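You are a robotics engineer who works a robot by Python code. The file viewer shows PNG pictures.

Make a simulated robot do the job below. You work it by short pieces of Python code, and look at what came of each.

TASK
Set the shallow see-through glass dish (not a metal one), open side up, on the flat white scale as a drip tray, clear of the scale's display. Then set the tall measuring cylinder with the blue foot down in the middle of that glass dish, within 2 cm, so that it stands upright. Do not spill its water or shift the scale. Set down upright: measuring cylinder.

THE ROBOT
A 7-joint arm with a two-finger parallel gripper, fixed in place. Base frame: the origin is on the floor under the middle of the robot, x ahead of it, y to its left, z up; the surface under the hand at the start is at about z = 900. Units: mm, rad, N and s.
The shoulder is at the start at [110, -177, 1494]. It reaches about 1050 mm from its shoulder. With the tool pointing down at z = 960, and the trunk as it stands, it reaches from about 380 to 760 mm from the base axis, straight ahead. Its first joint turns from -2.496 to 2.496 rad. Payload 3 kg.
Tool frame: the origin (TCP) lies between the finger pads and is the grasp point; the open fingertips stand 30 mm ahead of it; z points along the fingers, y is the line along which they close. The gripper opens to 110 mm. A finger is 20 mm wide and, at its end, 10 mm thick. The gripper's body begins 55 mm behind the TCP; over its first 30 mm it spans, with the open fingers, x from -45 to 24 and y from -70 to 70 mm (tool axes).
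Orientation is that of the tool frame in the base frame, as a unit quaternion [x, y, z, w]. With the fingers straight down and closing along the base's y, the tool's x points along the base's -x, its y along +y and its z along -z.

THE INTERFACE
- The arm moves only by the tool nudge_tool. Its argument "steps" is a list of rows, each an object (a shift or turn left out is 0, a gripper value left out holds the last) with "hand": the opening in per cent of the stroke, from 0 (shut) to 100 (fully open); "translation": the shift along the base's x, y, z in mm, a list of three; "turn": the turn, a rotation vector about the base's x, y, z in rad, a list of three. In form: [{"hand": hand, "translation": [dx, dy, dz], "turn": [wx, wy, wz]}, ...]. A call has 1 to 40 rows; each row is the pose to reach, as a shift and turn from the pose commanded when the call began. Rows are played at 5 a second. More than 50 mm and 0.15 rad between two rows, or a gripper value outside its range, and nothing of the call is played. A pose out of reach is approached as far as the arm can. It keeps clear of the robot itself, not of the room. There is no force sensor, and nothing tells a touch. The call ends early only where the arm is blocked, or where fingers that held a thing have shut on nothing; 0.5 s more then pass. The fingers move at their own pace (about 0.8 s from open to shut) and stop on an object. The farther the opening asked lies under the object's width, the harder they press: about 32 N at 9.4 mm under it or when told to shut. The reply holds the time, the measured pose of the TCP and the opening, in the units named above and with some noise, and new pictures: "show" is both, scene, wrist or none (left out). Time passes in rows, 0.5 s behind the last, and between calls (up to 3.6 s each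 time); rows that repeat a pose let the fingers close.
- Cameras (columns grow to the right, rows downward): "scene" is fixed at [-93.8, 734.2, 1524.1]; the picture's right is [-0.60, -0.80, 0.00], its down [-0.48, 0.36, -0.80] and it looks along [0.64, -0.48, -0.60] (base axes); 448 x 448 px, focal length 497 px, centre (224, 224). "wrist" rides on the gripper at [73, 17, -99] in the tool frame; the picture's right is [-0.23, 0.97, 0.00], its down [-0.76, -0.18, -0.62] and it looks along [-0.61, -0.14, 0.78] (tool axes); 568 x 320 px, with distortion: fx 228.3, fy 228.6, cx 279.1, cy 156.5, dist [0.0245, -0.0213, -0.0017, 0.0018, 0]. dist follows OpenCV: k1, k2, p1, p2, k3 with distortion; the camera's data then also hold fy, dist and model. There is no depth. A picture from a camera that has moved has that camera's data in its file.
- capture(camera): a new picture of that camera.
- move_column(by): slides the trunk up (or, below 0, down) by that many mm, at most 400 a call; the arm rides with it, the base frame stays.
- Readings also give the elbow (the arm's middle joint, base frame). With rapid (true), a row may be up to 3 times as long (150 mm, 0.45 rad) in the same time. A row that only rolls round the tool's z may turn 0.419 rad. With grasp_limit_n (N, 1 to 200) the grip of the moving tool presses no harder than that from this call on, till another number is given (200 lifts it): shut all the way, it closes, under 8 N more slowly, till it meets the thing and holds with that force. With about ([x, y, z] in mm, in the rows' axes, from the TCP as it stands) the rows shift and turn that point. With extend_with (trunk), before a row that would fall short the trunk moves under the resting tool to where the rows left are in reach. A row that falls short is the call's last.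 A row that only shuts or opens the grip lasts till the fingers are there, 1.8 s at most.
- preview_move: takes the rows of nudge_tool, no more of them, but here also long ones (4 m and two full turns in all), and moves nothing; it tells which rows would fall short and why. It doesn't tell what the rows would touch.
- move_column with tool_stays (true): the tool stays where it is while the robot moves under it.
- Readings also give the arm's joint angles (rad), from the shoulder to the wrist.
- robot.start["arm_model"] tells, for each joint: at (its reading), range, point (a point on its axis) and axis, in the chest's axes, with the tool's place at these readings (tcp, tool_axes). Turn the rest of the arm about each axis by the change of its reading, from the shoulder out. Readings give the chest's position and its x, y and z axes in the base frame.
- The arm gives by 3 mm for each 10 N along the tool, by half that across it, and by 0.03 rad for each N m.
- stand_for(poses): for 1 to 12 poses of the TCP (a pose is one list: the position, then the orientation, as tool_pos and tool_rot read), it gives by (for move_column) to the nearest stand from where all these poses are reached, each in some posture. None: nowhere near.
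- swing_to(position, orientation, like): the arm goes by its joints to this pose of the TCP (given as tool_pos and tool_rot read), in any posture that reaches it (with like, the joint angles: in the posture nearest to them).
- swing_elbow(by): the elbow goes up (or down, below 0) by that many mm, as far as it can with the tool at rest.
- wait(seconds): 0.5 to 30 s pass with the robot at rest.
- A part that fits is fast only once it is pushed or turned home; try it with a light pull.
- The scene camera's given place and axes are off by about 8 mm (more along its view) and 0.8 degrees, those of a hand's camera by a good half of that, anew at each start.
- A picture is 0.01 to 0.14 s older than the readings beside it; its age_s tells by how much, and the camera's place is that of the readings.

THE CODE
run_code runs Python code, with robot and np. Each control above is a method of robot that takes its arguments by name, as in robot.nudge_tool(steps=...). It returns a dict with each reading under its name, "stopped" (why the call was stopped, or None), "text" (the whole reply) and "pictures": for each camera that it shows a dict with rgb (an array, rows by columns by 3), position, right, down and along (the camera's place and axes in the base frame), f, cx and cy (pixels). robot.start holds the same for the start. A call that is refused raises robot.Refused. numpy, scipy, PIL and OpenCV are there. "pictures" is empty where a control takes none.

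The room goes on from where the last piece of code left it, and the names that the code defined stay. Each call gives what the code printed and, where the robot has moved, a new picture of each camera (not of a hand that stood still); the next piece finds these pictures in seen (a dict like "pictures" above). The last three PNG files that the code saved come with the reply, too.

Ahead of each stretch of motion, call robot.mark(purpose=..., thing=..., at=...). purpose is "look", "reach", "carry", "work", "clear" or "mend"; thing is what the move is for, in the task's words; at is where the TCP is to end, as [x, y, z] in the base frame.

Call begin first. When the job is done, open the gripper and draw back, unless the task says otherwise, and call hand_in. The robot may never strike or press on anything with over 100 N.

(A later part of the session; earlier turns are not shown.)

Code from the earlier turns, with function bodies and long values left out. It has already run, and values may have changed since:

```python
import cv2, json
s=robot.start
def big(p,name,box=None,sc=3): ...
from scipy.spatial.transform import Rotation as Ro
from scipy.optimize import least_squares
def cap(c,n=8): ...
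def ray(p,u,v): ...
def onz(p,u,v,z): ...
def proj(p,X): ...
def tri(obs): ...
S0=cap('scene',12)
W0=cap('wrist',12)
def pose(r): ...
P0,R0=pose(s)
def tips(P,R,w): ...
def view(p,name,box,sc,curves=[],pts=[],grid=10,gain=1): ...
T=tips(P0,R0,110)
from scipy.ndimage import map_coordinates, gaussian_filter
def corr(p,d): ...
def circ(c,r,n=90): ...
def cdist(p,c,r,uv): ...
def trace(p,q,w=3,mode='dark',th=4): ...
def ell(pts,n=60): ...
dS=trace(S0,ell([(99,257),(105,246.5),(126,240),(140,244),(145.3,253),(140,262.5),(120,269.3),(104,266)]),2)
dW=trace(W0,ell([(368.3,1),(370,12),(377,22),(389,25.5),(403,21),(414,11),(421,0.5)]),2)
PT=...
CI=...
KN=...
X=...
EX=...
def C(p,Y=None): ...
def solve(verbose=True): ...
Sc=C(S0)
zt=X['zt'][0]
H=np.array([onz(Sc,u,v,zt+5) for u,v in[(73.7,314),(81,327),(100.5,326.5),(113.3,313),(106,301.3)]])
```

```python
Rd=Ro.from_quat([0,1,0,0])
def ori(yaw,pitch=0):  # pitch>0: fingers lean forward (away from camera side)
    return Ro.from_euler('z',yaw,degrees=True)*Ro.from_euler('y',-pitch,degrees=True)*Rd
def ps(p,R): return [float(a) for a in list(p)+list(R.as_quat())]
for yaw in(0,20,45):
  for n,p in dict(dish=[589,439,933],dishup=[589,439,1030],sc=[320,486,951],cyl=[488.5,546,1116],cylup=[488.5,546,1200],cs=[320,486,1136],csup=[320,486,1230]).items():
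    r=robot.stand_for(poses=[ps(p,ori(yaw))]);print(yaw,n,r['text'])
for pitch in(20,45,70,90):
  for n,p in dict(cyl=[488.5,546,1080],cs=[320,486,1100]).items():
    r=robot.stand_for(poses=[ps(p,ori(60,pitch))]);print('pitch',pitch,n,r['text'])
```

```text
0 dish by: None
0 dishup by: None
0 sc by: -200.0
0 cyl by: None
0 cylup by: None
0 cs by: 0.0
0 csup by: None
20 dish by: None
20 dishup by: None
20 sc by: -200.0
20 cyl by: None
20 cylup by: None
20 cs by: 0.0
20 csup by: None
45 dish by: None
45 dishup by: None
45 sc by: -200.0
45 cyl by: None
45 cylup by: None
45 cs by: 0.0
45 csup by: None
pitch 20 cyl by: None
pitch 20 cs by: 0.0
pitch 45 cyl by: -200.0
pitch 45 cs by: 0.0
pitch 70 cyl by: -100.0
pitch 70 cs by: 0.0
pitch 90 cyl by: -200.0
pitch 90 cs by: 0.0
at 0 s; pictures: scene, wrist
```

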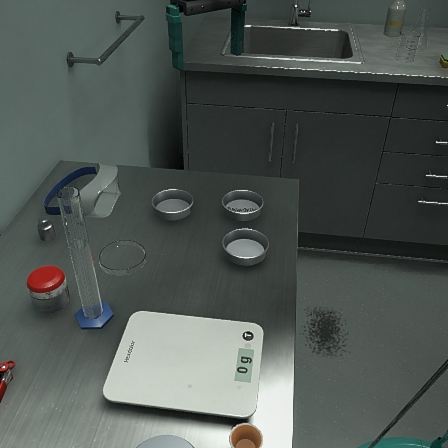

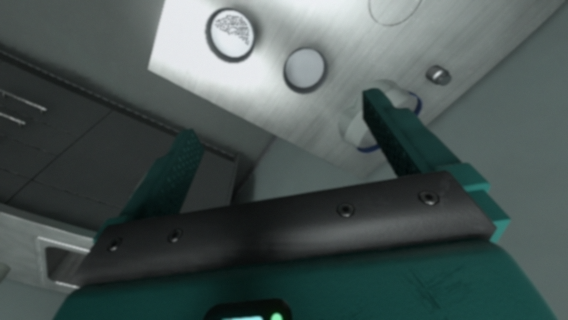

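```python
am=s['arm_model'];q0=np.array(am['at']);RG=np.array(am['range']);AP=np.array(am['point']);AX=np.array(am['axis'])
CH=np.array(s['chest position']);CA=np.array(s['chest axes']).T
def rodr(v):
    t=np.linalg.norm(v)
    if t<1e-9: return np.eye(3)
    k=v/t;K=np.array([[0,-k[2],k[1]],[k[2],0,-k[0]],[-k[1],k[0],0]]);return np.eye(3)+np.sin(t)*K+(1-np.cos(t))*K@K
def fk(q,dz=0):
    R=CA.copy();t=CH+[0,0,dz];pts=[]
    for i in range(7):
        pts.append(R@AP[i]+t);Q=rodr(AX[i]*(q[i]-q0[i]));t=t+R@(AP[i]-Q@AP[i]);R=R@Q
    return R@am['tcp']+t,R@np.array(am['tool_axes']).T,np.array(pts)
def ik(p,R,dz,qi=None,mg=0.0):
    qi=np.clip(q0 if qi is None else qi,RG[:,0]+mg+1e-3,RG[:,1]-mg-1e-3);M=R.as_matrix()
    def f(q):
        a,b,_=fk(q,dz);return np.r_[a-p,200*(b-M).ravel(),.3*(q-qi)]
    o=least_squares(f,qi,bounds=(RG[:,0]+mg,RG[:,1]-mg),max_nfev=60);return o.x,np.linalg.norm(o.fun[:12])
print(fk(q0))
for dz in(0,-100,-200,-300,-400):
  for pitch in(10,15,20,25,30,40):
    q,e=ik(np.array([585,433,930]),ori(52,pitch),dz);print(dz,pitch,round(e,1),q.round(2),fk(q,dz)[2][[3,5]].round().tolist())
for pitch in(10,15,20,25,30):
    print(pitch,robot.stand_for(poses=[ps([585,433,930],ori(52,pitch))])['text'])
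```

```text
(array([ 585.632,  238.627, 1274.882]), array([[-1.   ,  0.001,  0.001],
       [ 0.001,  1.   , -0.   ],
       [-0.001, -0.   , -1.   ]]), array([[ 110.171, -177.817, 1495.251],
       [ 212.262, -172.886, 1340.847],
       [ 326.755, -140.995, 1386.824],
       [ 469.529,   57.987, 1473.879],
       [ 500.491,  106.281, 1504.827],
       [ 585.522,  238.688, 1469.883],
       [ 585.502,  238.7  , 1409.883]]))
0 10 63.7 [-0.79  0.39 -0.06  0.14 -0.04 -0.48 -0.01] [[393.0, 191.0, 1210.0], [519.0, 348.0, 1136.0]]
0 15 51.9 [-0.79  0.38 -0.06  0.14 -0.04 -0.46 -0.02] [[392.0, 190.0, 1205.0], [518.0, 347.0, 1130.0]]
0 20 40.8 [-0.79  0.38 -0.06  0.14 -0.04 -0.43 -0.02] [[391.0, 188.0, 1201.0], [516.0, 344.0, 1122.0]]
0 25 30.4 [-0.79  0.37 -0.06  0.14 -0.04 -0.4  -0.02] [[390.0, 187.0, 1195.0], [514.0, 342.0, 1113.0]]
0 30 20.8 [-0.79  0.37 -0.06  0.14 -0.04 -0.38 -0.02] [[388.0, 184.0, 1189.0], [511.0, 338.0, 1104.0]]
0 40 4.9 [-0.79  0.35 -0.06  0.14 -0.04 -0.31 -0.02] [[384.0, 179.0, 1174.0], [505.0, 330.0, 1081.0]]
-100 10 40.6 [-0.79  0.44 -0.06  0.14 -0.03 -0.55 -0.01] [[404.0, 203.0, 1167.0], [535.0, 368.0, 1126.0]]
-100 15 27.7 [-0.79  0.43 -0.06  0.14 -0.03 -0.52 -0.01] [[403.0, 202.0, 1164.0], [534.0, 367.0, 1120.0]]
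-100 20 15.2 [-0.79  0.43 -0.06  0.14 -0.03 -0.5  -0.01] [[403.0, 202.0, 1160.0], [533.0, 366.0, 1114.0]]
-100 25 3.2 [-0.79  0.43 -0.06  0.14 -0.03 -0.47 -0.01] [[402.0, 201.0, 1155.0], [532.0, 365.0, 1107.0]]
-100 30 0.0 [-0.58  0.43 -0.23  0.11 -0.17 -0.41  0.1 ] [[411.0, 188.0, 1168.0], [525.0, 356.0, 1099.0]]
-100 40 0.0 [-0.42  0.43 -0.36  0.05 -0.35 -0.3   0.27] [[410.0, 172.0, 1180.0], [508.0, 334.0, 1079.0]]
-200 10 31.0 [-0.79  0.49 -0.06  0.14 -0.01 -0.6  -0.  ] [[409.0, 208.0, 1128.0], [541.0, 377.0, 1120.0]]
-200 15 17.4 [-0.79  0.49 -0.06  0.14 -0.01 -0.58 -0.  ] [[409.0, 208.0, 1126.0], [541.0, 377.0, 1117.0]]
-200 20 4.1 [-0.8   0.49 -0.06  0.14 -0.01 -0.56 -0.  ] [[409.0, 208.0, 1123.0], [541.0, 377.0, 1113.0]]
-200 25 0.0 [-0.56  0.49 -0.24  0.12 -0.1  -0.51  0.11] [[419.0, 189.0, 1134.0], [534.0, 368.0, 1107.0]]
-200 30 0.0 [-0.44  0.5  -0.33  0.08 -0.13 -0.45  0.19] [[420.0, 175.0, 1146.0], [525.0, 356.0, 1099.0]]
-200 40 0.0 [-0.32  0.52 -0.43  0.03 -0.22 -0.34  0.33] [[414.0, 159.0, 1161.0], [508.0, 334.0, 1079.0]]
-300 10 34.8 [-0.79  0.54 -0.06  0.14  0.01 -0.65  0.  ] [[408.0, 205.0, 1089.0], [539.0, 373.0, 1116.0]]
-300 15 20.9 [-0.79  0.54 -0.06  0.14  0.01 -0.63  0.  ] [[408.0, 205.0, 1088.0], [539.0, 374.0, 1114.0]]
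-300 20 7.1 [-0.79  0.54 -0.06  0.14  0.01 -0.61  0.  ] [[408.0, 205.0, 1086.0], [539.0, 374.0, 1112.0]]
-300 25 0.0 [-0.58  0.55 -0.22  0.13 -0.02 -0.57  0.11] [[420.0, 187.0, 1091.0], [534.0, 368.0, 1107.0]]
-300 30 0.0 [-0.43  0.56 -0.33  0.11 -0.03 -0.52  0.19] [[422.0, 168.0, 1100.0], [525.0, 356.0, 1099.0]]
-300 40 0.0 [-0.27  0.58 -0.45  0.06 -0.06 -0.41  0.3 ] [[414.0, 144.0, 1114.0], [508.0, 334.0, 1079.0]]
-400 10 51.5 [-0.79  0.6  -0.05  0.13  0.03 -0.68  0.01] [[400.0, 193.0, 1054.0], [527.0, 359.0, 1105.0]]
-400 15 37.3 [-0.79  0.6  -0.05  0.14  0.03 -0.67  0.01] [[402.0, 195.0, 1047.0], [527.0, 359.0, 1106.0]]
-400 20 23.4 [-0.79  0.59 -0.05  0.14  0.03 -0.65  0.01] [[402.0, 195.0, 1046.0], [527.0, 359.0, 1105.0]]
-400 25 9.5 [-0.79  0.59 -0.05  0.14  0.03 -0.63  0.01] [[402.0, 195.0, 1045.0], [528.0, 359.0, 1103.0]]
-400 30 0.0 [-0.61  0.6  -0.18  0.14  0.04 -0.6   0.1 ] [[414.0, 180.0, 1046.0], [525.0, 356.0, 1099.0]]
-400 40 0.0 [-0.31  0.62 -0.39  0.11  0.05 -0.51  0.26] [[416.0, 142.0, 1053.0], [508.0, 334.0, 1079.0]]
10 by: None
15 by: None
20 by: -300.0
25 by: -300.0
30 by: -300.0
at 0 s; pictures: scene, wrist
```

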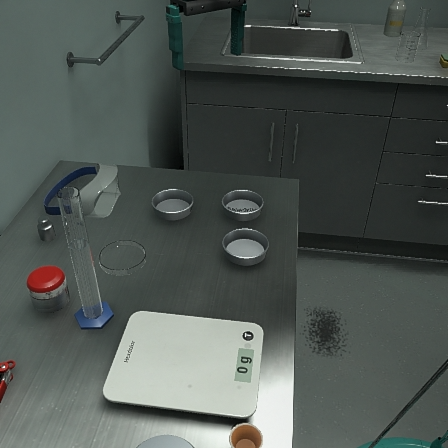

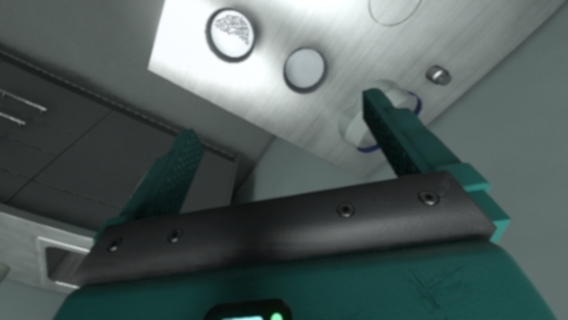

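```python
plan=[([550,388,1000],52,30),([580,427,933],52,30),([570,414,990],52,30),([460,370,1000],60,30),([316,473,1000],70,30),([316,473,951],70,30),([330,430,1060],68,50),([440,455,1060],62,80),([488.5,546,1060],62,80),([488.5,546,1120],62,80),([320,486,1120],70,80),([320,486,1080],70,80),([286,392,1100],70,80)]
for dz in(-200,-240):
  q=q0.copy()
  for p,y,pi in plan:
    q,e=ik(np.array(p),ori(y,pi),dz,q);print(dz,p,round(e,1),q.round(2),fk(q,dz)[2][[3,5]].round().tolist())
print(robot.stand_for(poses=[ps(p,ori(y,pi)) for p,y,pi in plan[1:]])['text'])
```

```text
-200 [550, 388, 1000] 0.0 [-0.13  0.6  -0.54  0.04  0.03 -0.44  0.35] [[409.0, 119.0, 1222.0], [490.0, 311.0, 1169.0]]
-200 [580, 427, 933] 0.0 [-0.38  0.51 -0.38  0.08 -0.14 -0.44  0.22] [[420.0, 167.0, 1152.0], [520.0, 350.0, 1102.0]]
-200 [570, 414, 990] 0.0 [-0.26  0.54 -0.46  0.09 -0.09 -0.49  0.27] [[419.0, 144.0, 1182.0], [510.0, 337.0, 1159.0]]
-200 [460, 370, 1000] 26.3 [-0.07  0.65 -0.63  0.02  0.22 -0.43  0.32] [[376.0, 113.0, 1237.0], [430.0, 309.0, 1168.0]]
-200 [316, 473, 1000] 0.3 [-0.37  0.65 -0.63  0.02  0.13 -0.42  0.46] [[278.0, 178.0, 1237.0], [283.0, 382.0, 1169.0]]
-200 [316, 473, 951] 0.0 [-0.43  0.61 -0.61 -0.02  0.02 -0.37  0.47] [[272.0, 192.0, 1221.0], [283.0, 381.0, 1120.0]]
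-200 [330, 430, 1060] 86.1 [-0.29  0.65 -0.63  0.06  0.09 -0.41  0.44] [[306.0, 164.0, 1237.0], [318.0, 376.0, 1203.0]]
-200 [440, 455, 1060] 0.6 [-0.12  0.65 -0.63 -0.12  1.02  0.08 -0.62] [[360.0, 127.0, 1237.0], [350.0, 286.0, 1094.0]]
-200 [488.5, 546, 1060] 0.0 [-0.51  0.56 -0.32 -0.07  0.93  0.02 -0.86] [[398.0, 190.0, 1200.0], [398.0, 376.0, 1094.0]]
-200 [488.5, 546, 1120] 0.0 [-0.56  0.61 -0.28 -0.1   0.98 -0.   -0.83] [[386.0, 188.0, 1255.0], [398.0, 376.0, 1154.0]]
-200 [320, 486, 1120] 34.5 [-0.24  0.65 -0.63 -0.1   1.48  0.06 -1.08] [[323.0, 154.0, 1237.0], [262.0, 338.0, 1146.0]]
-200 [320, 486, 1080] 22.6 [-0.29  0.65 -0.63 -0.12  1.17  0.09 -0.75] [[304.0, 165.0, 1237.0], [257.0, 326.0, 1104.0]]
-200 [286, 392, 1100] 86.2 [-0.65  0.65 -0.52 -0.3   0.54  0.3  -0.  ] [[221.0, 222.0, 1255.0], [231.0, 248.0, 1042.0]]
-240 [550, 388, 1000] 0.0 [-0.12  0.62 -0.54  0.06  0.09 -0.49  0.35] [[410.0, 113.0, 1196.0], [490.0, 311.0, 1169.0]]
-240 [580, 427, 933] 0.0 [-0.36  0.53 -0.39  0.09 -0.1  -0.47  0.22] [[421.0, 162.0, 1133.0], [520.0, 350.0, 1102.0]]
-240 [570, 414, 990] 0.0 [-0.26  0.56 -0.45  0.11 -0.05 -0.53  0.27] [[420.0, 142.0, 1157.0], [510.0, 337.0, 1159.0]]
-240 [460, 370, 1000] 29.2 [-0.03  0.65 -0.63  0.08  0.23 -0.51  0.34] [[386.0, 103.0, 1197.0], [433.0, 312.0, 1175.0]]
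-240 [316, 473, 1000] 3.9 [-0.33  0.65 -0.63  0.07  0.14 -0.49  0.45] [[290.0, 173.0, 1197.0], [284.0, 386.0, 1170.0]]
-240 [316, 473, 951] 0.0 [-0.37  0.64 -0.63  0.01  0.11 -0.41  0.46] [[277.0, 180.0, 1194.0], [283.0, 381.0, 1120.0]]
-240 [330, 430, 1060] 81.9 [-0.25  0.65 -0.63  0.14  0.12 -0.52  0.44] [[320.0, 156.0, 1197.0], [315.0, 368.0, 1226.0]]
-240 [440, 455, 1060] 78.8 [-0.34  0.65 -0.63 -0.08 -0.82 -0.13  1.28] [[287.0, 174.0, 1197.0], [395.0, 345.0, 1124.0]]
-240 [488.5, 546, 1060] 0.0 [-0.35  0.52 -0.62  0.02 -1.09 -0.19  1.11] [[309.0, 184.0, 1125.0], [398.0, 376.0, 1094.0]]
-240 [488.5, 546, 1120] 0.0 [-0.41  0.62 -0.57 -0.01 -0.81 -0.18  1.09] [[301.0, 188.0, 1190.0], [398.0, 376.0, 1154.0]]
-240 [320, 486, 1120] 93.3 [-0.62  0.65 -0.63 -0.3  -2.29 -0.29  3.  ] [[183.0, 209.0, 1197.0], [254.0, 388.0, 1102.0]]
-240 [320, 486, 1080] 81.3 [-0.62  0.65 -0.63 -0.3  -2.28 -0.27  3.  ] [[183.0, 209.0, 1197.0], [255.0, 387.0, 1101.0]]
-240 [286, 392, 1100] 170.8 [-0.86  0.65 -0.63 -0.3  -1.69 -0.32  2.66] [[88.0, 215.0, 1197.0], [168.0, 380.0, 1085.0]]
by: -200.0
at 0 s; pictures: scene, wrist
```

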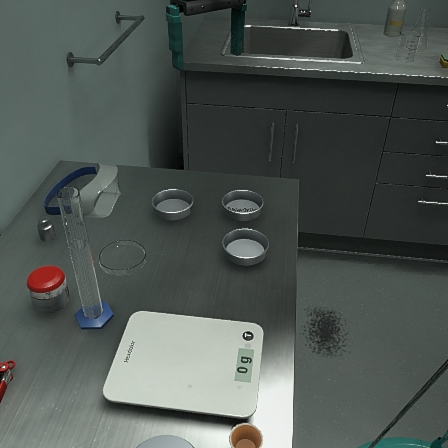

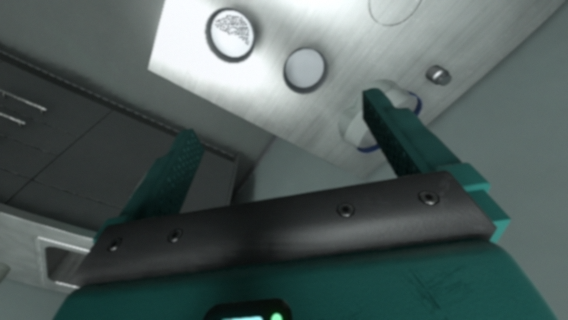

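```python
def mkplan(pd,pc,zc=1060):
    return [([550,388,1000],52,pd),([580,427,933],52,pd),([570,414,975],52,pd),([470,395,985],58,pd),([316,473,985],70,pd),([316,473,951],70,pd),([330,455,1030],68,pd+5),([450,470,zc],62,pc),([488.5,546,zc],62,pc),([488.5,546,zc+55],62,pc),([325,492,zc+55],70,pc),([325,492,zc+20],70,pc),([300,425,zc+50],70,pc)]
for dz,pd,pc in[(-150,30,45),(-120,32,50),(-100,33,60),(-100,33,50),(-60,38,60)]:
  q=q0.copy();print(dz,pd,pc)
  for p,y,pi in mkplan(pd,pc):
    q,e=ik(np.array(p),ori(y,pi),dz,q);print('  ',p,round(e,1),q.round(2))
  rows=[dict(translation=list(map(float,np.array(p)-P0-[0,0,dz])),turn=list(map(float,(ori(y,pi)*R0.inv()).as_rotvec()))) for p,y,pi in mkplan(pd,pc)]
  print(robot.preview_move(steps=rows)['text'])
```

```text
-150 30 45
   [550, 388, 1000] 0.0 [-0.17  0.57 -0.53  0.01 -0.05 -0.4   0.36]
   [580, 427, 933] 0.0 [-0.45  0.49 -0.33  0.06 -0.17 -0.4   0.2 ]
   [570, 414, 975] 0.0 [-0.34  0.53 -0.41  0.03 -0.12 -0.4   0.27]
   [470, 395, 985] 0.0 [-0.3   0.63 -0.53 -0.09  0.11 -0.29  0.35]
   [316, 473, 985] 0.0 [-0.49  0.61 -0.58 -0.05  0.01 -0.33  0.47]
   [316, 473, 951] 0.0 [-0.54  0.58 -0.56 -0.07 -0.09 -0.3   0.5 ]
   [330, 455, 1030] 17.1 [-0.37  0.65 -0.63 -0.03  0.09 -0.35  0.49]
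   [450, 470, 1060] 0.0 [-0.32  0.65 -0.56 -0.04  0.01 -0.28  0.47]
   [488.5, 546, 1060] 0.0 [-0.63  0.54 -0.33  0.08 -0.14 -0.39  0.22]
   [488.5, 546, 1115] 0.0 [-0.63  0.56 -0.32  0.11 -0.09 -0.44  0.2 ]
   [325, 492, 1115] 24.9 [-0.35  0.65 -0.63  0.06  0.04 -0.42  0.48]
   [325, 492, 1080] 21.3 [-0.38  0.65 -0.63  0.01  0.01 -0.35  0.52]
   [300, 425, 1110] 85.7 [-0.31  0.65 -0.63  0.09  0.14 -0.48  0.44]
every row is in reach
-120 32 50
   [550, 388, 1000] 0.0 [-0.19  0.55 -0.53 -0.01 -0.12 -0.35  0.39]
   [580, 427, 933] 0.0 [-0.45  0.46 -0.33  0.06 -0.22 -0.37  0.21]
   [570, 414, 975] 0.0 [-0.36  0.52 -0.4   0.01 -0.17 -0.35  0.29]
   [470, 395, 985] 0.0 [-0.36  0.6  -0.5  -0.12 -0.   -0.24  0.4 ]
   [316, 473, 985] 0.0 [-0.54  0.59 -0.56 -0.08 -0.1  -0.28  0.53]
   [316, 473, 951] 0.0 [-0.59  0.55 -0.54 -0.09 -0.23 -0.26  0.58]
   [330, 455, 1030] 6.7 [-0.42  0.65 -0.63 -0.08  0.03 -0.27  0.56]
   [450, 470, 1060] 0.0 [-0.39  0.63 -0.56 -0.09 -0.23 -0.19  0.67]
   [488.5, 546, 1060] 0.0 [-0.61  0.53 -0.35  0.04 -0.22 -0.3   0.3 ]
   [488.5, 546, 1115] 0.0 [-0.58  0.56 -0.37  0.05 -0.14 -0.34  0.28]
   [325, 492, 1115] 31.7 [-0.4   0.65 -0.63 -0.01 -0.05 -0.31  0.57]
   [325, 492, 1080] 18.6 [-0.47  0.65 -0.63 -0.07 -0.18 -0.22  0.72]
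   [300, 425, 1110] 93.7 [-0.4   0.65 -0.63 -0.03  0.02 -0.28  0.52]
every row is in reach
-100 33 60
   [550, 388, 1000] 0.0 [-0.21  0.54 -0.52 -0.02 -0.18 -0.32  0.42]
   [580, 427, 933] 0.0 [-0.47  0.45 -0.31  0.06 -0.24 -0.35  0.2 ]
   [570, 414, 975] 0.0 [-0.38  0.5  -0.39  0.   -0.21 -0.33  0.3 ]
   [470, 395, 985] 0.0 [-0.42  0.59 -0.47 -0.13 -0.09 -0.2   0.45]
   [316, 473, 985] 0.0 [-0.58  0.57 -0.55 -0.09 -0.19 -0.25  0.58]
   [316, 473, 951] 0.0 [-0.62  0.54 -0.52 -0.1  -0.33 -0.23  0.65]
   [330, 455, 1030] 0.0 [-0.57  0.64 -0.56 -0.15 -0.04 -0.19  0.59]
   [450, 470, 1060] 23.1 [-0.38  0.57 -0.63 -0.12 -0.94 -0.15  1.33]
   [488.5, 546, 1060] 0.0 [-0.82  0.53 -0.3  -0.11 -1.21 -0.1   1.38]
   [488.5, 546, 1115] 0.0 [-0.94  0.57 -0.21 -0.16 -1.38 -0.07  1.57]
   [325, 492, 1115] 7.3 [-1.35  0.65  0.1  -0.25 -0.14  0.04  0.05]
   [325, 492, 1080] 0.0 [-1.35  0.62  0.1  -0.25 -0.14  0.05  0.06]
   [300, 425, 1110] 29.5 [-1.54  0.65  0.28 -0.3  -0.26  0.12 -0.02]
every row is in reach
-100 33 50
   [550, 388, 1000] 0.0 [-0.21  0.54 -0.52 -0.02 -0.18 -0.32  0.42]
   [580, 427, 933] 0.0 [-0.47  0.45 -0.31  0.06 -0.24 -0.35  0.2 ]
   [570, 414, 975] 0.0 [-0.38  0.5  -0.39  0.   -0.21 -0.33  0.3 ]
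   [470, 395, 985] 0.0 [-0.42  0.59 -0.47 -0.13 -0.09 -0.2   0.45]
   [316, 473, 985] 0.0 [-0.58  0.57 -0.55 -0.09 -0.19 -0.25  0.58]
   [316, 473, 951] 0.0 [-0.62  0.54 -0.52 -0.1  -0.33 -0.23  0.65]
   [330, 455, 1030] 0.0 [-0.57  0.64 -0.56 -0.15 -0.04 -0.19  0.59]
   [450, 470, 1060] 0.0 [-0.42  0.61 -0.56 -0.1  -0.37 -0.17  0.79]
   [488.5, 546, 1060] 0.0 [-0.62  0.52 -0.35  0.04 -0.25 -0.29  0.3 ]
   [488.5, 546, 1115] 0.0 [-0.58  0.55 -0.37  0.05 -0.18 -0.33  0.29]
   [325, 492, 1115] 25.3 [-0.44  0.65 -0.63 -0.04 -0.11 -0.26  0.64]
   [325, 492, 1080] 6.9 [-0.53  0.65 -0.63 -0.12 -0.31 -0.17  0.89]
   [300, 425, 1110] 67.6 [-0.71  0.65 -0.63 -0.25 -1.14 -0.09  1.9 ]
every row is in reach
-60 38 60
   [550, 388, 1000] 0.0 [-0.24  0.51 -0.53 -0.05 -0.4  -0.25  0.58]
   [580, 427, 933] 0.0 [-0.46  0.41 -0.33  0.07 -0.34 -0.31  0.22]
   [570, 414, 975] 0.0 [-0.38  0.47 -0.4  -0.01 -0.36 -0.27  0.4 ]
   [470, 395, 985] 0.0 [-0.29  0.52 -0.6  -0.11 -0.57 -0.19  0.87]
   [316, 473, 985] 0.0 [-0.49  0.5  -0.63 -0.08 -0.61 -0.23  0.87]
   [316, 473, 951] 0.0 [-0.48  0.44 -0.63 -0.07 -0.8  -0.24  0.91]
   [330, 455, 1030] 5.8 [-0.58  0.58 -0.63 -0.18 -0.78 -0.14  1.34]
   [450, 470, 1060] 27.6 [-0.37  0.49 -0.63 -0.12 -1.34 -0.17  1.56]
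   [488.5, 546, 1060] 0.0 [-0.73  0.48 -0.36 -0.1  -1.45 -0.12  1.55]
   [488.5, 546, 1115] 0.0 [-0.77  0.53 -0.34 -0.13 -1.41 -0.1   1.61]
   [325, 492, 1115] 0.0 [-1.32  0.62  0.07 -0.25 -0.1   0.06  0.04]
   [325, 492, 1080] 0.0 [-1.31  0.59  0.07 -0.24 -0.1   0.08  0.05]
   [300, 425, 1110] 0.0 [-1.6   0.64  0.33 -0.3  -0.31  0.12 -0.02]
every row is in reach
at 0 s; pictures: scene, wrist
```

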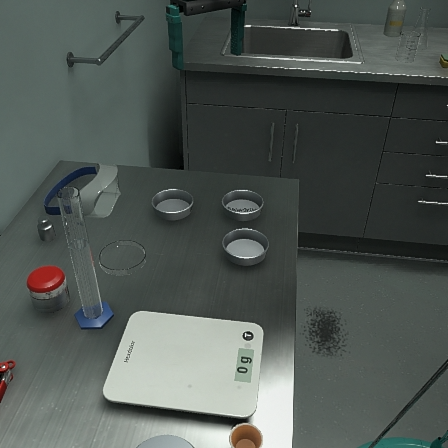

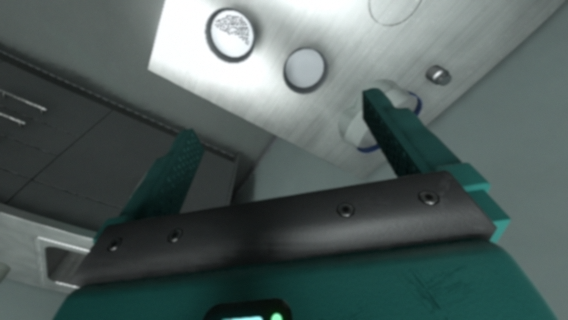

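```python
from scipy.interpolate import PchipInterpolator, CubicSpline
robot.mark(purpose='reach',thing='shallow glass dish',at=[580,427,933])
r=robot.move_column(by=-150);print(r['text'])
cmd={'P':P0+[0,0,-150],'R':Rd,'h':100.}
W1=cap('wrist',6);S1=cap('scene',6);r1=r
def path(wps,v=30,w=.10,ease=True):
    # wps: (pos,R,hand); v mm per row, w rad per row at peak
    Q=[np.r_[0,0,0,0,0,0,cmd['h']]]+[np.r_[np.array(p)-cmd['P'],(R*cmd['R'].inv()).as_rotvec(),h] for p,R,h in wps]
    Q=np.array(Q);d=np.diff(Q,axis=0);L=np.r_[0,np.cumsum(np.maximum(np.maximum(np.linalg.norm(d[:,:3],axis=1)/v,np.linalg.norm(d[:,3:6],axis=1)/w),1e-3))]
    n=max(2,int(np.ceil(L[-1]*1.5)));t=np.arange(1,n+1)/n;u=(3*t*t-2*t**3)*L[-1]
    A=PchipInterpolator(L,Q)(u)
    return [dict(hand=float(np.clip(a[6],0,100)),translation=a[:3].tolist(),turn=a[3:6].tolist()) for a in A]
def go(rows,**k):
    r=robot.nudge_tool(steps=rows,**k);l=rows[-1]
    cmd['P']=cmd['P']+l.get('translation',[0,0,0]);cmd['R']=Ro.from_rotvec(l.get('turn',[0,0,0]))*cmd['R'];cmd['h']=l.get('hand',cmd['h'])
    P,R=pose(r);print(r['text'],'\nstopped',r['stopped'],'cmd',cmd['P'],'err',P-cmd['P'],(R*cmd['R'].inv()).as_rotvec());return r
rows=path([([558,320,1075],ori(32,18),100),([555,395,1003],ori(52,30),100)])
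print(len(rows),robot.preview_move(steps=rows)['text'])
```

```text
time_s: 2.4
tool_pos: [588.1, 238.6, 1123.5]
tool_rot: [0.001, 1.0, 0.0, -0.002]
grip_width: 110.0
joint angles: [-0.049, 0.651, -0.417, 0.063, 0.318, -0.688, 1.0]
elbow: [468.2, 58.3, 1324.5]
trunk travel left (down, up): [-651.0, 239.0]
chest position: [3.0, -0.2, 1259.3]
chest axes: [[1.0, 0.0, -0.0019], [0.0, 1.0, 0.0001], [0.0019, -0.0001, 1.0]]
16 every row is in reach
at 2 s; pictures: scene, wrist
```

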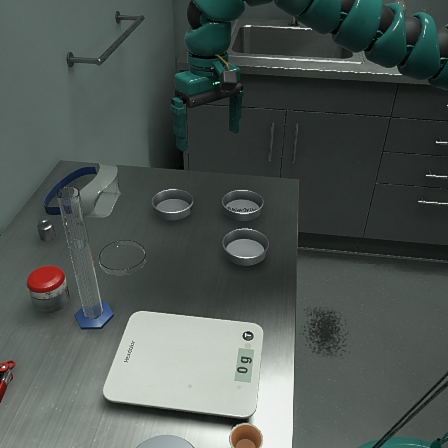

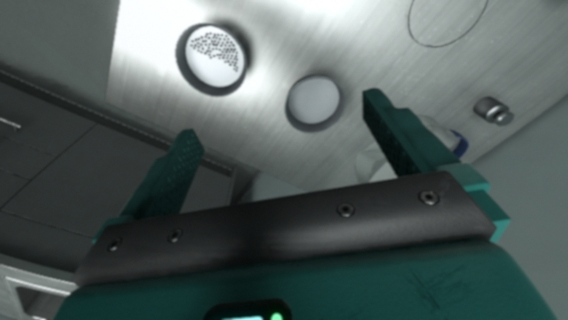

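```python
r2=go(rows)
W2=cap('wrist',10);S2=cap('scene',8)
view(W2,'a.png',(100,0,500,220),3,[proj(C(W2),circ(X['dish'][:3],X['dish'][3]))],grid=20)
T2=tips(*pose(r2),110);q=proj(C(S2),T2)
view(S2,'b.png',(50,100,230,290),6,[q[:4],q[4:]],gain=1.6)
T1=tips(*pose(r1),110);q=proj(C(S1),T1);print(q)
view(S1,'c.png',(160,80,260,160),10,[q[:4],q[4:]],gain=2)
```

```text
time_s: 6.8
tool_pos: [552.5, 394.8, 1004.5]
tool_rot: [-0.422, 0.869, 0.114, 0.231]
grip_width: 110.0
joint angles: [-0.091, 0.424, -0.593, 0.155, -0.414, -0.515, 0.182]
elbow: [381.5, 118.4, 1149.8]
joints allow a turn about the tool's z of: [2.967, -3.316]
trunk travel left (down, up): [-651.0, 239.0]
chest position: [2.5, 0.2, 1259.1]
chest axes: [[1.0, 0.0, -0.0016], [0.0, 1.0, -0.0001], [0.0016, 0.0001, 1.0]] 
stopped None cmd [ 555.  395. 1003.] err [-2.5 -0.2  1.5] [ 0.     0.004 -0.003]
[[228.473 129.186]
 [234.864 132.984]
 [238.971 131.609]
 [232.558 127.849]
 [180.623 144.851]
 [186.72  149.1  ]
 [182.054 150.661]
 [175.989 146.367]]
at 7 s; pictures: scene, wrist, a.png, b.png, c.png
```

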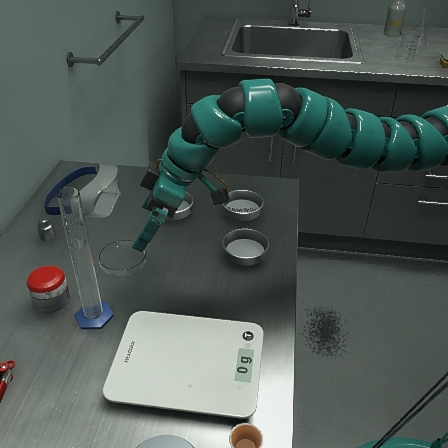

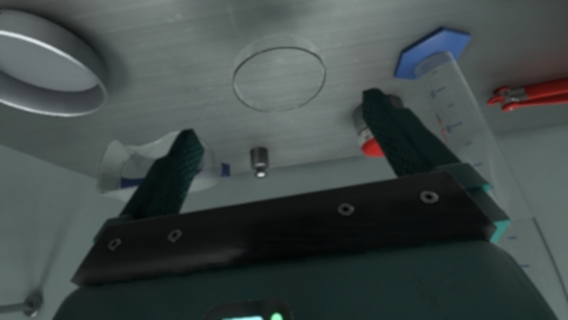

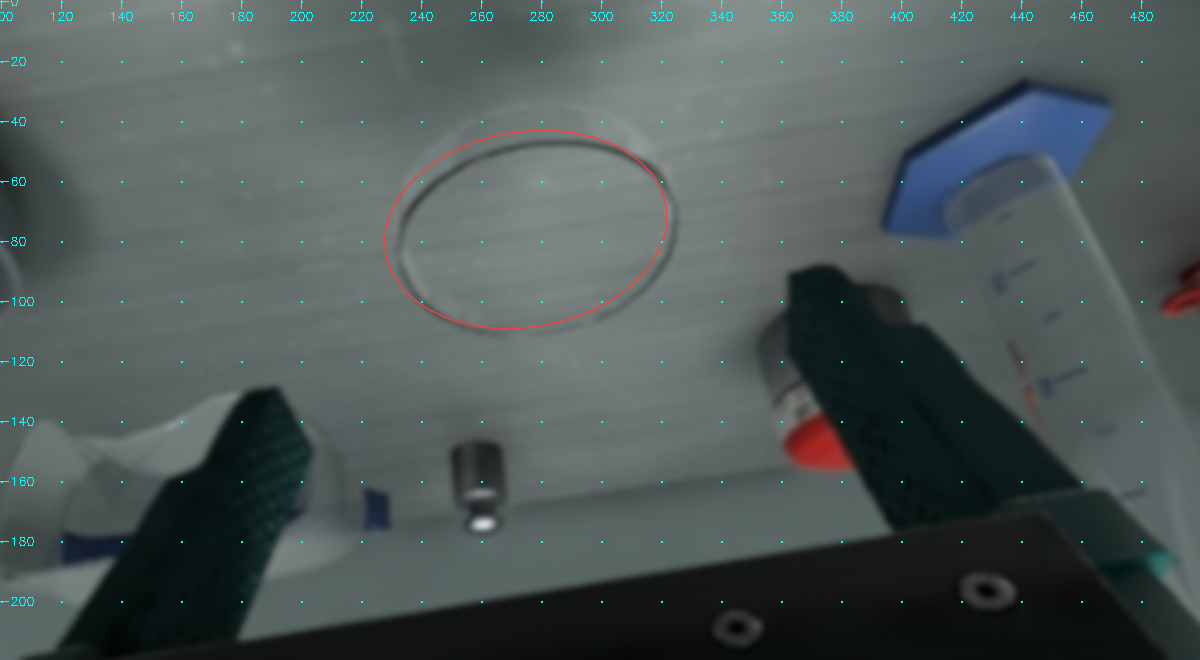

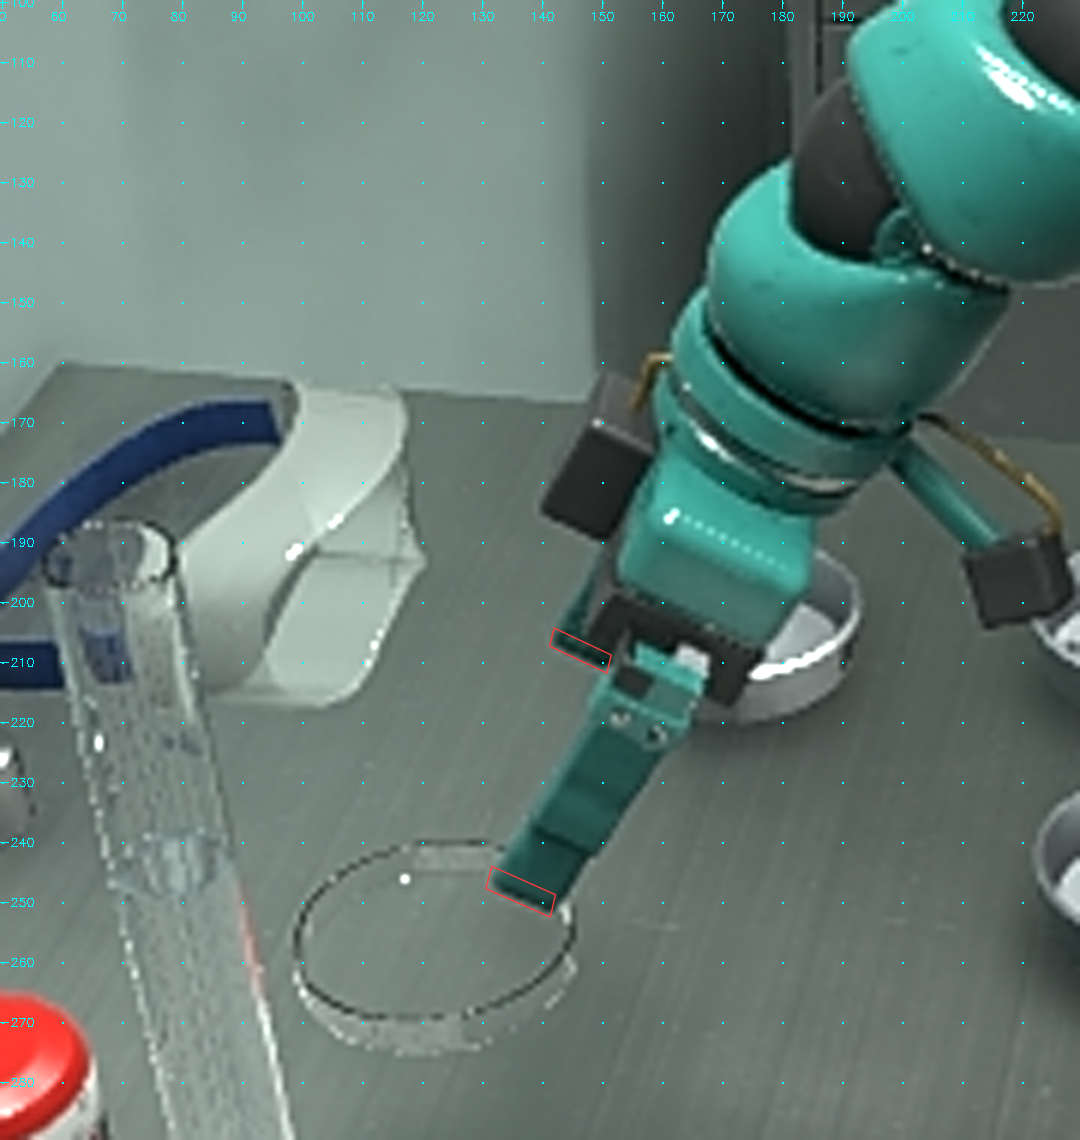

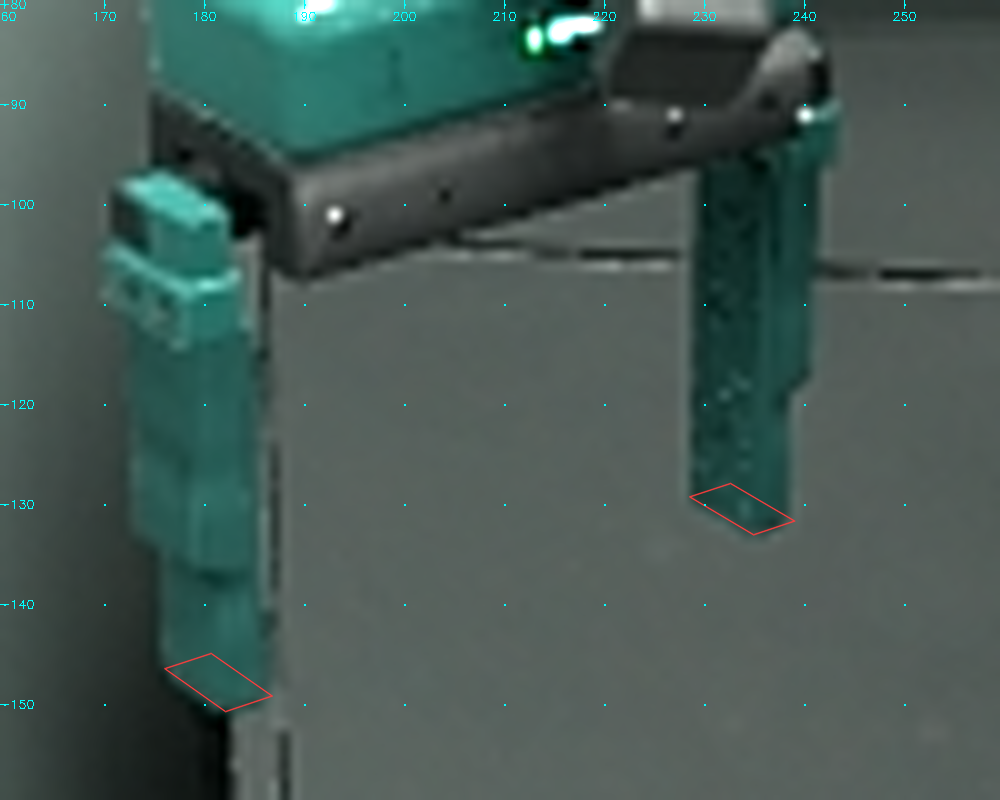

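```python
print(proj(C(W2),H))
for i,W in((1,W1),(2,W2)): W['id']='id_%d'%i;X[W['id']]=np.zeros(6)
d2=trace(W2,ell([(233,80),(240,63),(260,51),(285,47),(310,51),(322,62),(325,74),(315,95),(295,106),(270,110.5),(245,104)]),2.5,th=3)
d1=trace(W1,proj(C(W1),circ(X['dish'][:3],X['dish'][3],60)),5,th=5)
CI['dish']=CI['dish'][:2]+[(W1,d1,1),(W2,d2,1)]
KN+= [(S1,T1[0],228.7,129.4,.6),(S1,T1[1],235,133.2,.6),(S1,T1[7],176,146.5,.7),(S1,T1[5],186.7,149.2,.7),(S2,T2[6],141.3,251.6,.7),(S2,T2[7],131.2,247,.7),(S2,T2[0],141.6,207,.6),(S2,T2[1],150.6,211.2,.7)]
solve()
view(W2,'a.png',(380,10,490,100),10,gain=1.5)
view(W2,'b.png',(220,20,340,125),9,gain=1.7)
view(W1,'c.png',(90,0,520,140),3,[proj(C(W1),circ(X[k][:3],X[k][3])) for k in('dish','b1','b2')],proj(C(W1),X['corner']),grid=20)
```

```text
[[420.315  77.92 ]
 [457.786  58.373]
 [473.795  32.17 ]
 [444.401  26.023]
 [403.427  50.947]]
S [ 6.2 -4.6  2.1 -6.7 11.8 -7. ] +- [3.3 3.1 2.2 3.3 3.6 2.2]
W [ 1.   0.9 -5.3 -1.1  2.7  7.8] +- [0.8 0.7 1.  2.9 3.1 3. ]
zt [901.2] +- [2.5]
dish [586.6 441.6 913.8  42.9] +- [0.9 0.7 0.9 0.2]
b1 [669.2 276.2 925.2  43.4] +- [1.5 1.1 1.4 0.4]
b2 [578.3 157.8 925.1  43.4] +- [1.3 1.2 1.4 0.4]
id_0 [-0.  -0.1  0.   1.1  0.6 -0.5] +- [0.4 0.4 0.4 1.4 1.3 1.4]
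corner [598.6 -32.4 901.3] +- [2.  2.4 2.5]
corner2 [1014.1  388.6  901.2] +- [5.9 3.  2.6]
c1 [ 888.6 -804.4  743.9] +- [10.5 19.1 10.7]
c2 [ 877.5 -787.3  609.3] +- [12.  21.  13.7]
c4 [ 884.3 -800.2  178.3] +- [13.4 23.6 22.5]
h1 [ 738.  -893.8  412.4] +- [ 9.6 21.6 16. ]
h2 [ 737.8 -893.6  533.9] +- [ 9.1 20.8 13.7]
sink [1020.3 -761.   914.1] +- [22.4 33.9 14.7]
id_1 [ 0.1  0.4  0.2 -2.3 -0.2  1.2] +- [0.4 0.4 0.4 1.8 1.3 1.5]
id_2 [-0.1 -0.2 -0.2  0.7 -0.2 -0. ] +- [0.4 0.4 0.4 1.5 1.5 1.5]
{'pr': 0.92, 'id_0': 0.38, 'id_1': 0.83, 'id_2': 0.4, 'corner': 0.2, 'corner2': 0.48, 'c1': 0.28, 'c2': 0.3, 'c4': 0.17, 'h1': 0.0, 'h2': 0.03, 'sink': 0.5, 'dish0': 0.25, 'dish1': 0.32, 'dish2': 0.43, 'dish3': 0.28, 'b10': 0.25, 'b11': 0.8, 'b20': 0.31, 'b21': 0.58, 'kn': 0.62, 'ex0': 0.12}
at 7 s; pictures: a.png, b.png, c.png
```

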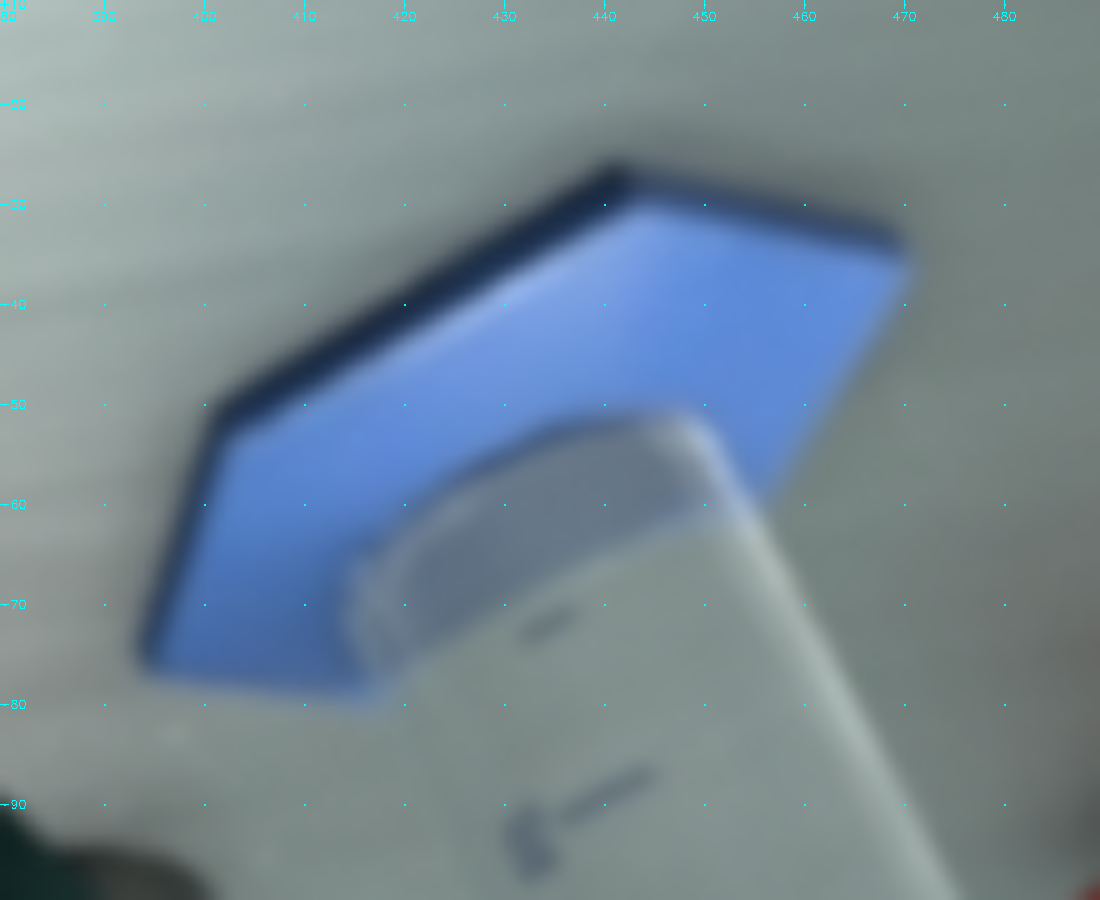

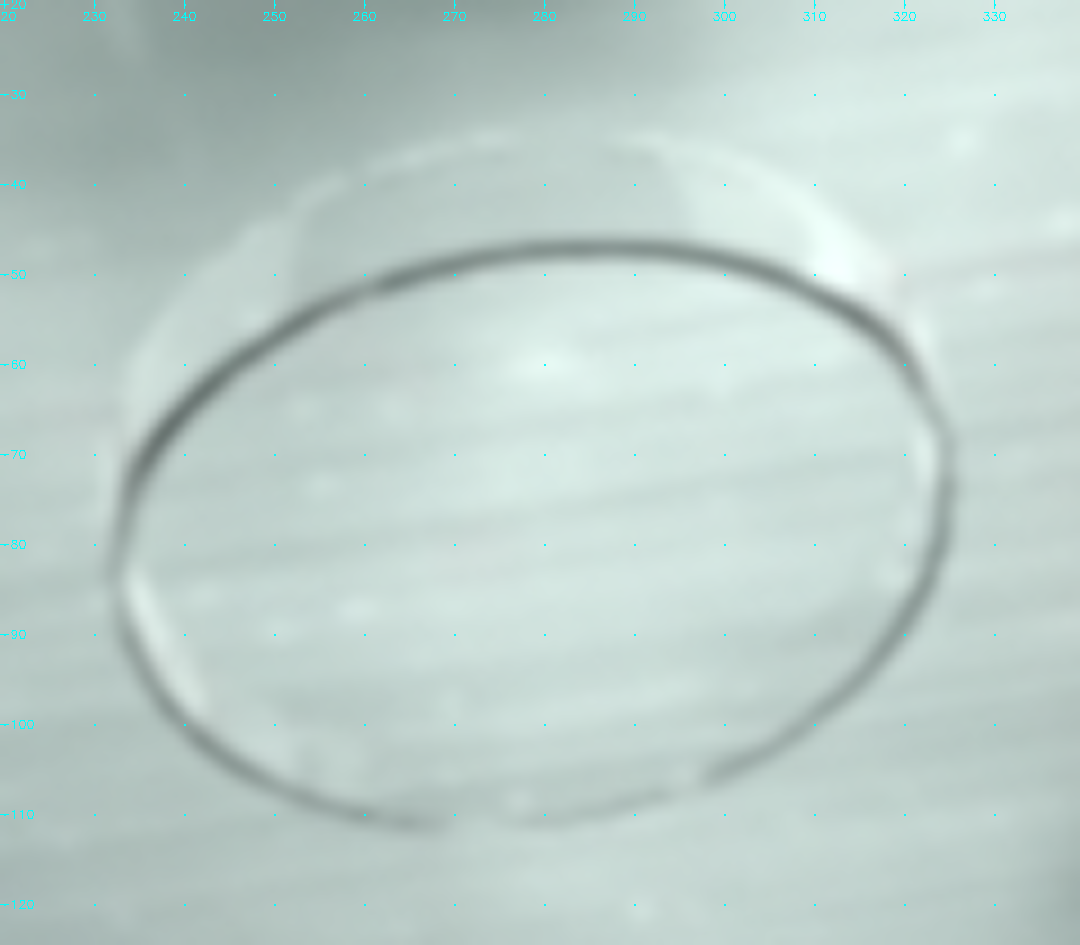

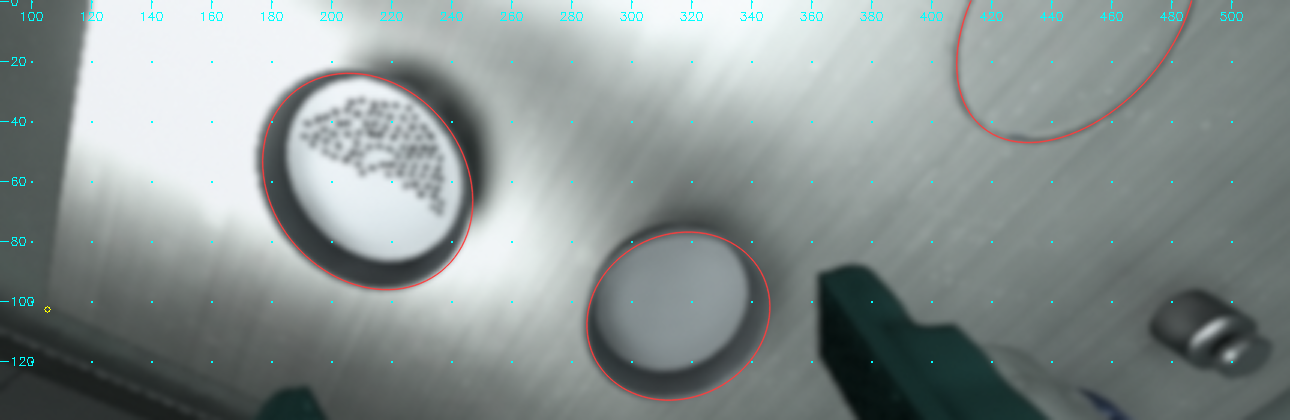

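```python
X['hex']=np.array([486,548,905,32.5,np.radians(55)])
def hexp(h,z=None): 
    a=h[4]+np.arange(6)*np.pi/3;return np.c_[h[0]+h[3]*np.cos(a),h[1]+h[3]*np.sin(a),np.full(6,h[2] if z is None else z)]
hs=np.array([(73.7,314),(81,327),(100.5,326.5),(113.3,313),(106,301.3)])
EX.append(lambda Y:np.r_[((proj(C(S0,Y),hexp(Y['hex'])[:5])-hs)/.5).ravel(),
   ((proj(C(W2,Y),hexp(Y['hex'])[2:])-[(471.3,35.7),(444,29.8),(402.7,53.8),(394.8,77.2)])/.8).ravel(),
   ((proj(C(W2,Y),hexp(Y['hex'],Y['zt'][0])[2:5])-[(469,32.2),(441,25.6),(401,50)])/.9).ravel(),
   ((proj(C(S0,Y),hexp(Y['hex'],Y['zt'][0])[1:3])-[(81.3,328.8),(101,328.4)])/.6).ravel()])
X['dishb']=np.array([586.6,441.6,900,43.])
CI['dishb']=[(W2,[(234,59),(245,47),(255,40),(265,36.3),(274,34.3),(290,34.3),(300,36),(310,40.5),(317,47)],1),(S0,[(107,272.8),(118,275.3),(130,274),(141.5,267.3),(145,261)],.7)]
EX.append(lambda Y:np.r_[(Y['dishb'][:2]-Y['dish'][:2])/.1,(Y['dishb'][3]-Y['dish'][3]-.5)/.5,(Y['dishb'][2]-Y['zt'][0]-.5)/.5])
solve()
```

```text
S [ 5.3 -5.3  2.4 -7.4 12.8 -6.7] +- [3.1 2.8 2.2 3.  3.4 2.1]
W [ 1.1  0.9 -5.5 -1.2  3.6  5.7] +- [0.8 0.7 0.9 2.8 2.9 2.6]
zt [901.] +- [1.]
dish [586.2 441.5 914.   42.9] +- [0.8 0.6 0.9 0.2]
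b1 [669.1 276.2 925.   43.4] +- [1.5 1.1 1.4 0.4]
b2 [578.3 157.6 925.   43.4] +- [1.3 1.2 1.4 0.4]
id_0 [-0.  -0.1  0.   1.1  0.4 -0.2] +- [0.4 0.4 0.4 1.4 1.3 1.4]
corner [599.  -32.9 901. ] +- [1.7 1.8 1.1]
corner2 [1013.7  388.4  901. ] +- [5.  2.9 1.1]
c1 [ 894.5 -815.6  737.9] +- [ 9.2 16.3  8.8]
c2 [ 882.9 -797.8  602.5] +- [11.1 18.8 11.9]
c4 [ 889.1 -810.   169.1] +- [12.8 21.9 20.5]
h1 [ 742.  -904.3  404.8] +- [ 9.  19.4 14. ]
h2 [ 741.8 -904.   527.1] +- [ 8.5 18.6 12. ]
sink [1029.1 -774.6  908.2] +- [21.4 32.2 13.7]
id_1 [ 0.1  0.4  0.2 -2.5 -0.2  1.3] +- [0.4 0.5 0.4 1.8 1.3 1.6]
id_2 [-0.  -0.3 -0.2  0.8  0.1 -0.6] +- [0.4 0.4 0.4 1.5 1.4 1.5]
hex [487.7 548.  906.   32.3   1. ] +- [0.9 0.9 0.9 0.3 0. ]
dishb [586.2 441.6 901.3  43.7] +- [0.8 0.6 1.  0.5]
{'pr': 0.89, 'id_0': 0.33, 'id_1': 0.91, 'id_2': 0.47, 'corner': 0.15, 'corner2': 0.38, 'c1': 0.27, 'c2': 0.26, 'c4': 0.26, 'h1': 0.02, 'h2': 0.03, 'sink': 0.47, 'dish0': 0.26, 'dish1': 0.32, 'dish2': 0.42, 'dish3': 0.28, 'b10': 0.22, 'b11': 0.77, 'b20': 0.33, 'b21': 0.57, 'dishb0': 0.24, 'dishb1': 0.52, 'kn': 0.66, 'ex0': 0.09, 'ex1': 0.37, 'ex2': 0.34}
at 7 s; pictures: none, as the robot has not moved
```

```python
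G=np.array([581.3,435.2,934.3])
robot.mark(purpose='reach',thing='shallow glass dish',at=G.tolist())
rows=path([([577,429,960],ori(52,30),100),(G,ori(52,30),100)],v=16)
print(len(rows),robot.preview_move(steps=rows)['text'])
r3=go(rows)
W3=cap('wrist',8);S3=cap('scene',8)
view(W3,'a.png',(130,40,450,220),4,[proj(C(W3),circ(X['dish'][:3],X['dish'][3]))],grid=20,gain=1.4)
T3=tips(*pose(r3),110);q=proj(C(S3),T3);print(T3)
view(S3,'b.png',(80,190,190,295),9,[q[:4],q[4:]],gain=1.6)
```

```text
9 every row is in reach
time_s: 8.9
tool_pos: [579.8, 435.0, 939.6]
tool_rot: [-0.422, 0.869, 0.117, 0.232]
grip_width: 109.9
joint angles: [-0.335, 0.466, -0.401, 0.079, -0.229, -0.415, 0.209]
elbow: [406.7, 150.6, 1139.0]
joints allow a turn about the tool's z of: [2.967, -3.142]
trunk travel left (down, up): [-651.0, 239.0]
chest position: [1.4, -0.0, 1258.2]
chest axes: [[1.0, -0.0001, -0.0013], [0.0001, 1.0, 0.0002], [0.0013, -0.0002, 1.0]] 
stopped None cmd [581.3 435.2 934.3] err [-1.5 -0.2  5.3] [ 0.006  0.005 -0.001]
[[637.584 419.831 918.249]
 [626.854 406.258 908.218]
 [634.725 400.091 908.142]
 [645.456 413.663 918.174]
 [551.    487.673 919.078]
 [540.27  474.1   909.046]
 [532.398 480.268 909.121]
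 [543.129 493.84  919.153]]
at 9 s; pictures: scene, wrist, a.png, b.png
```

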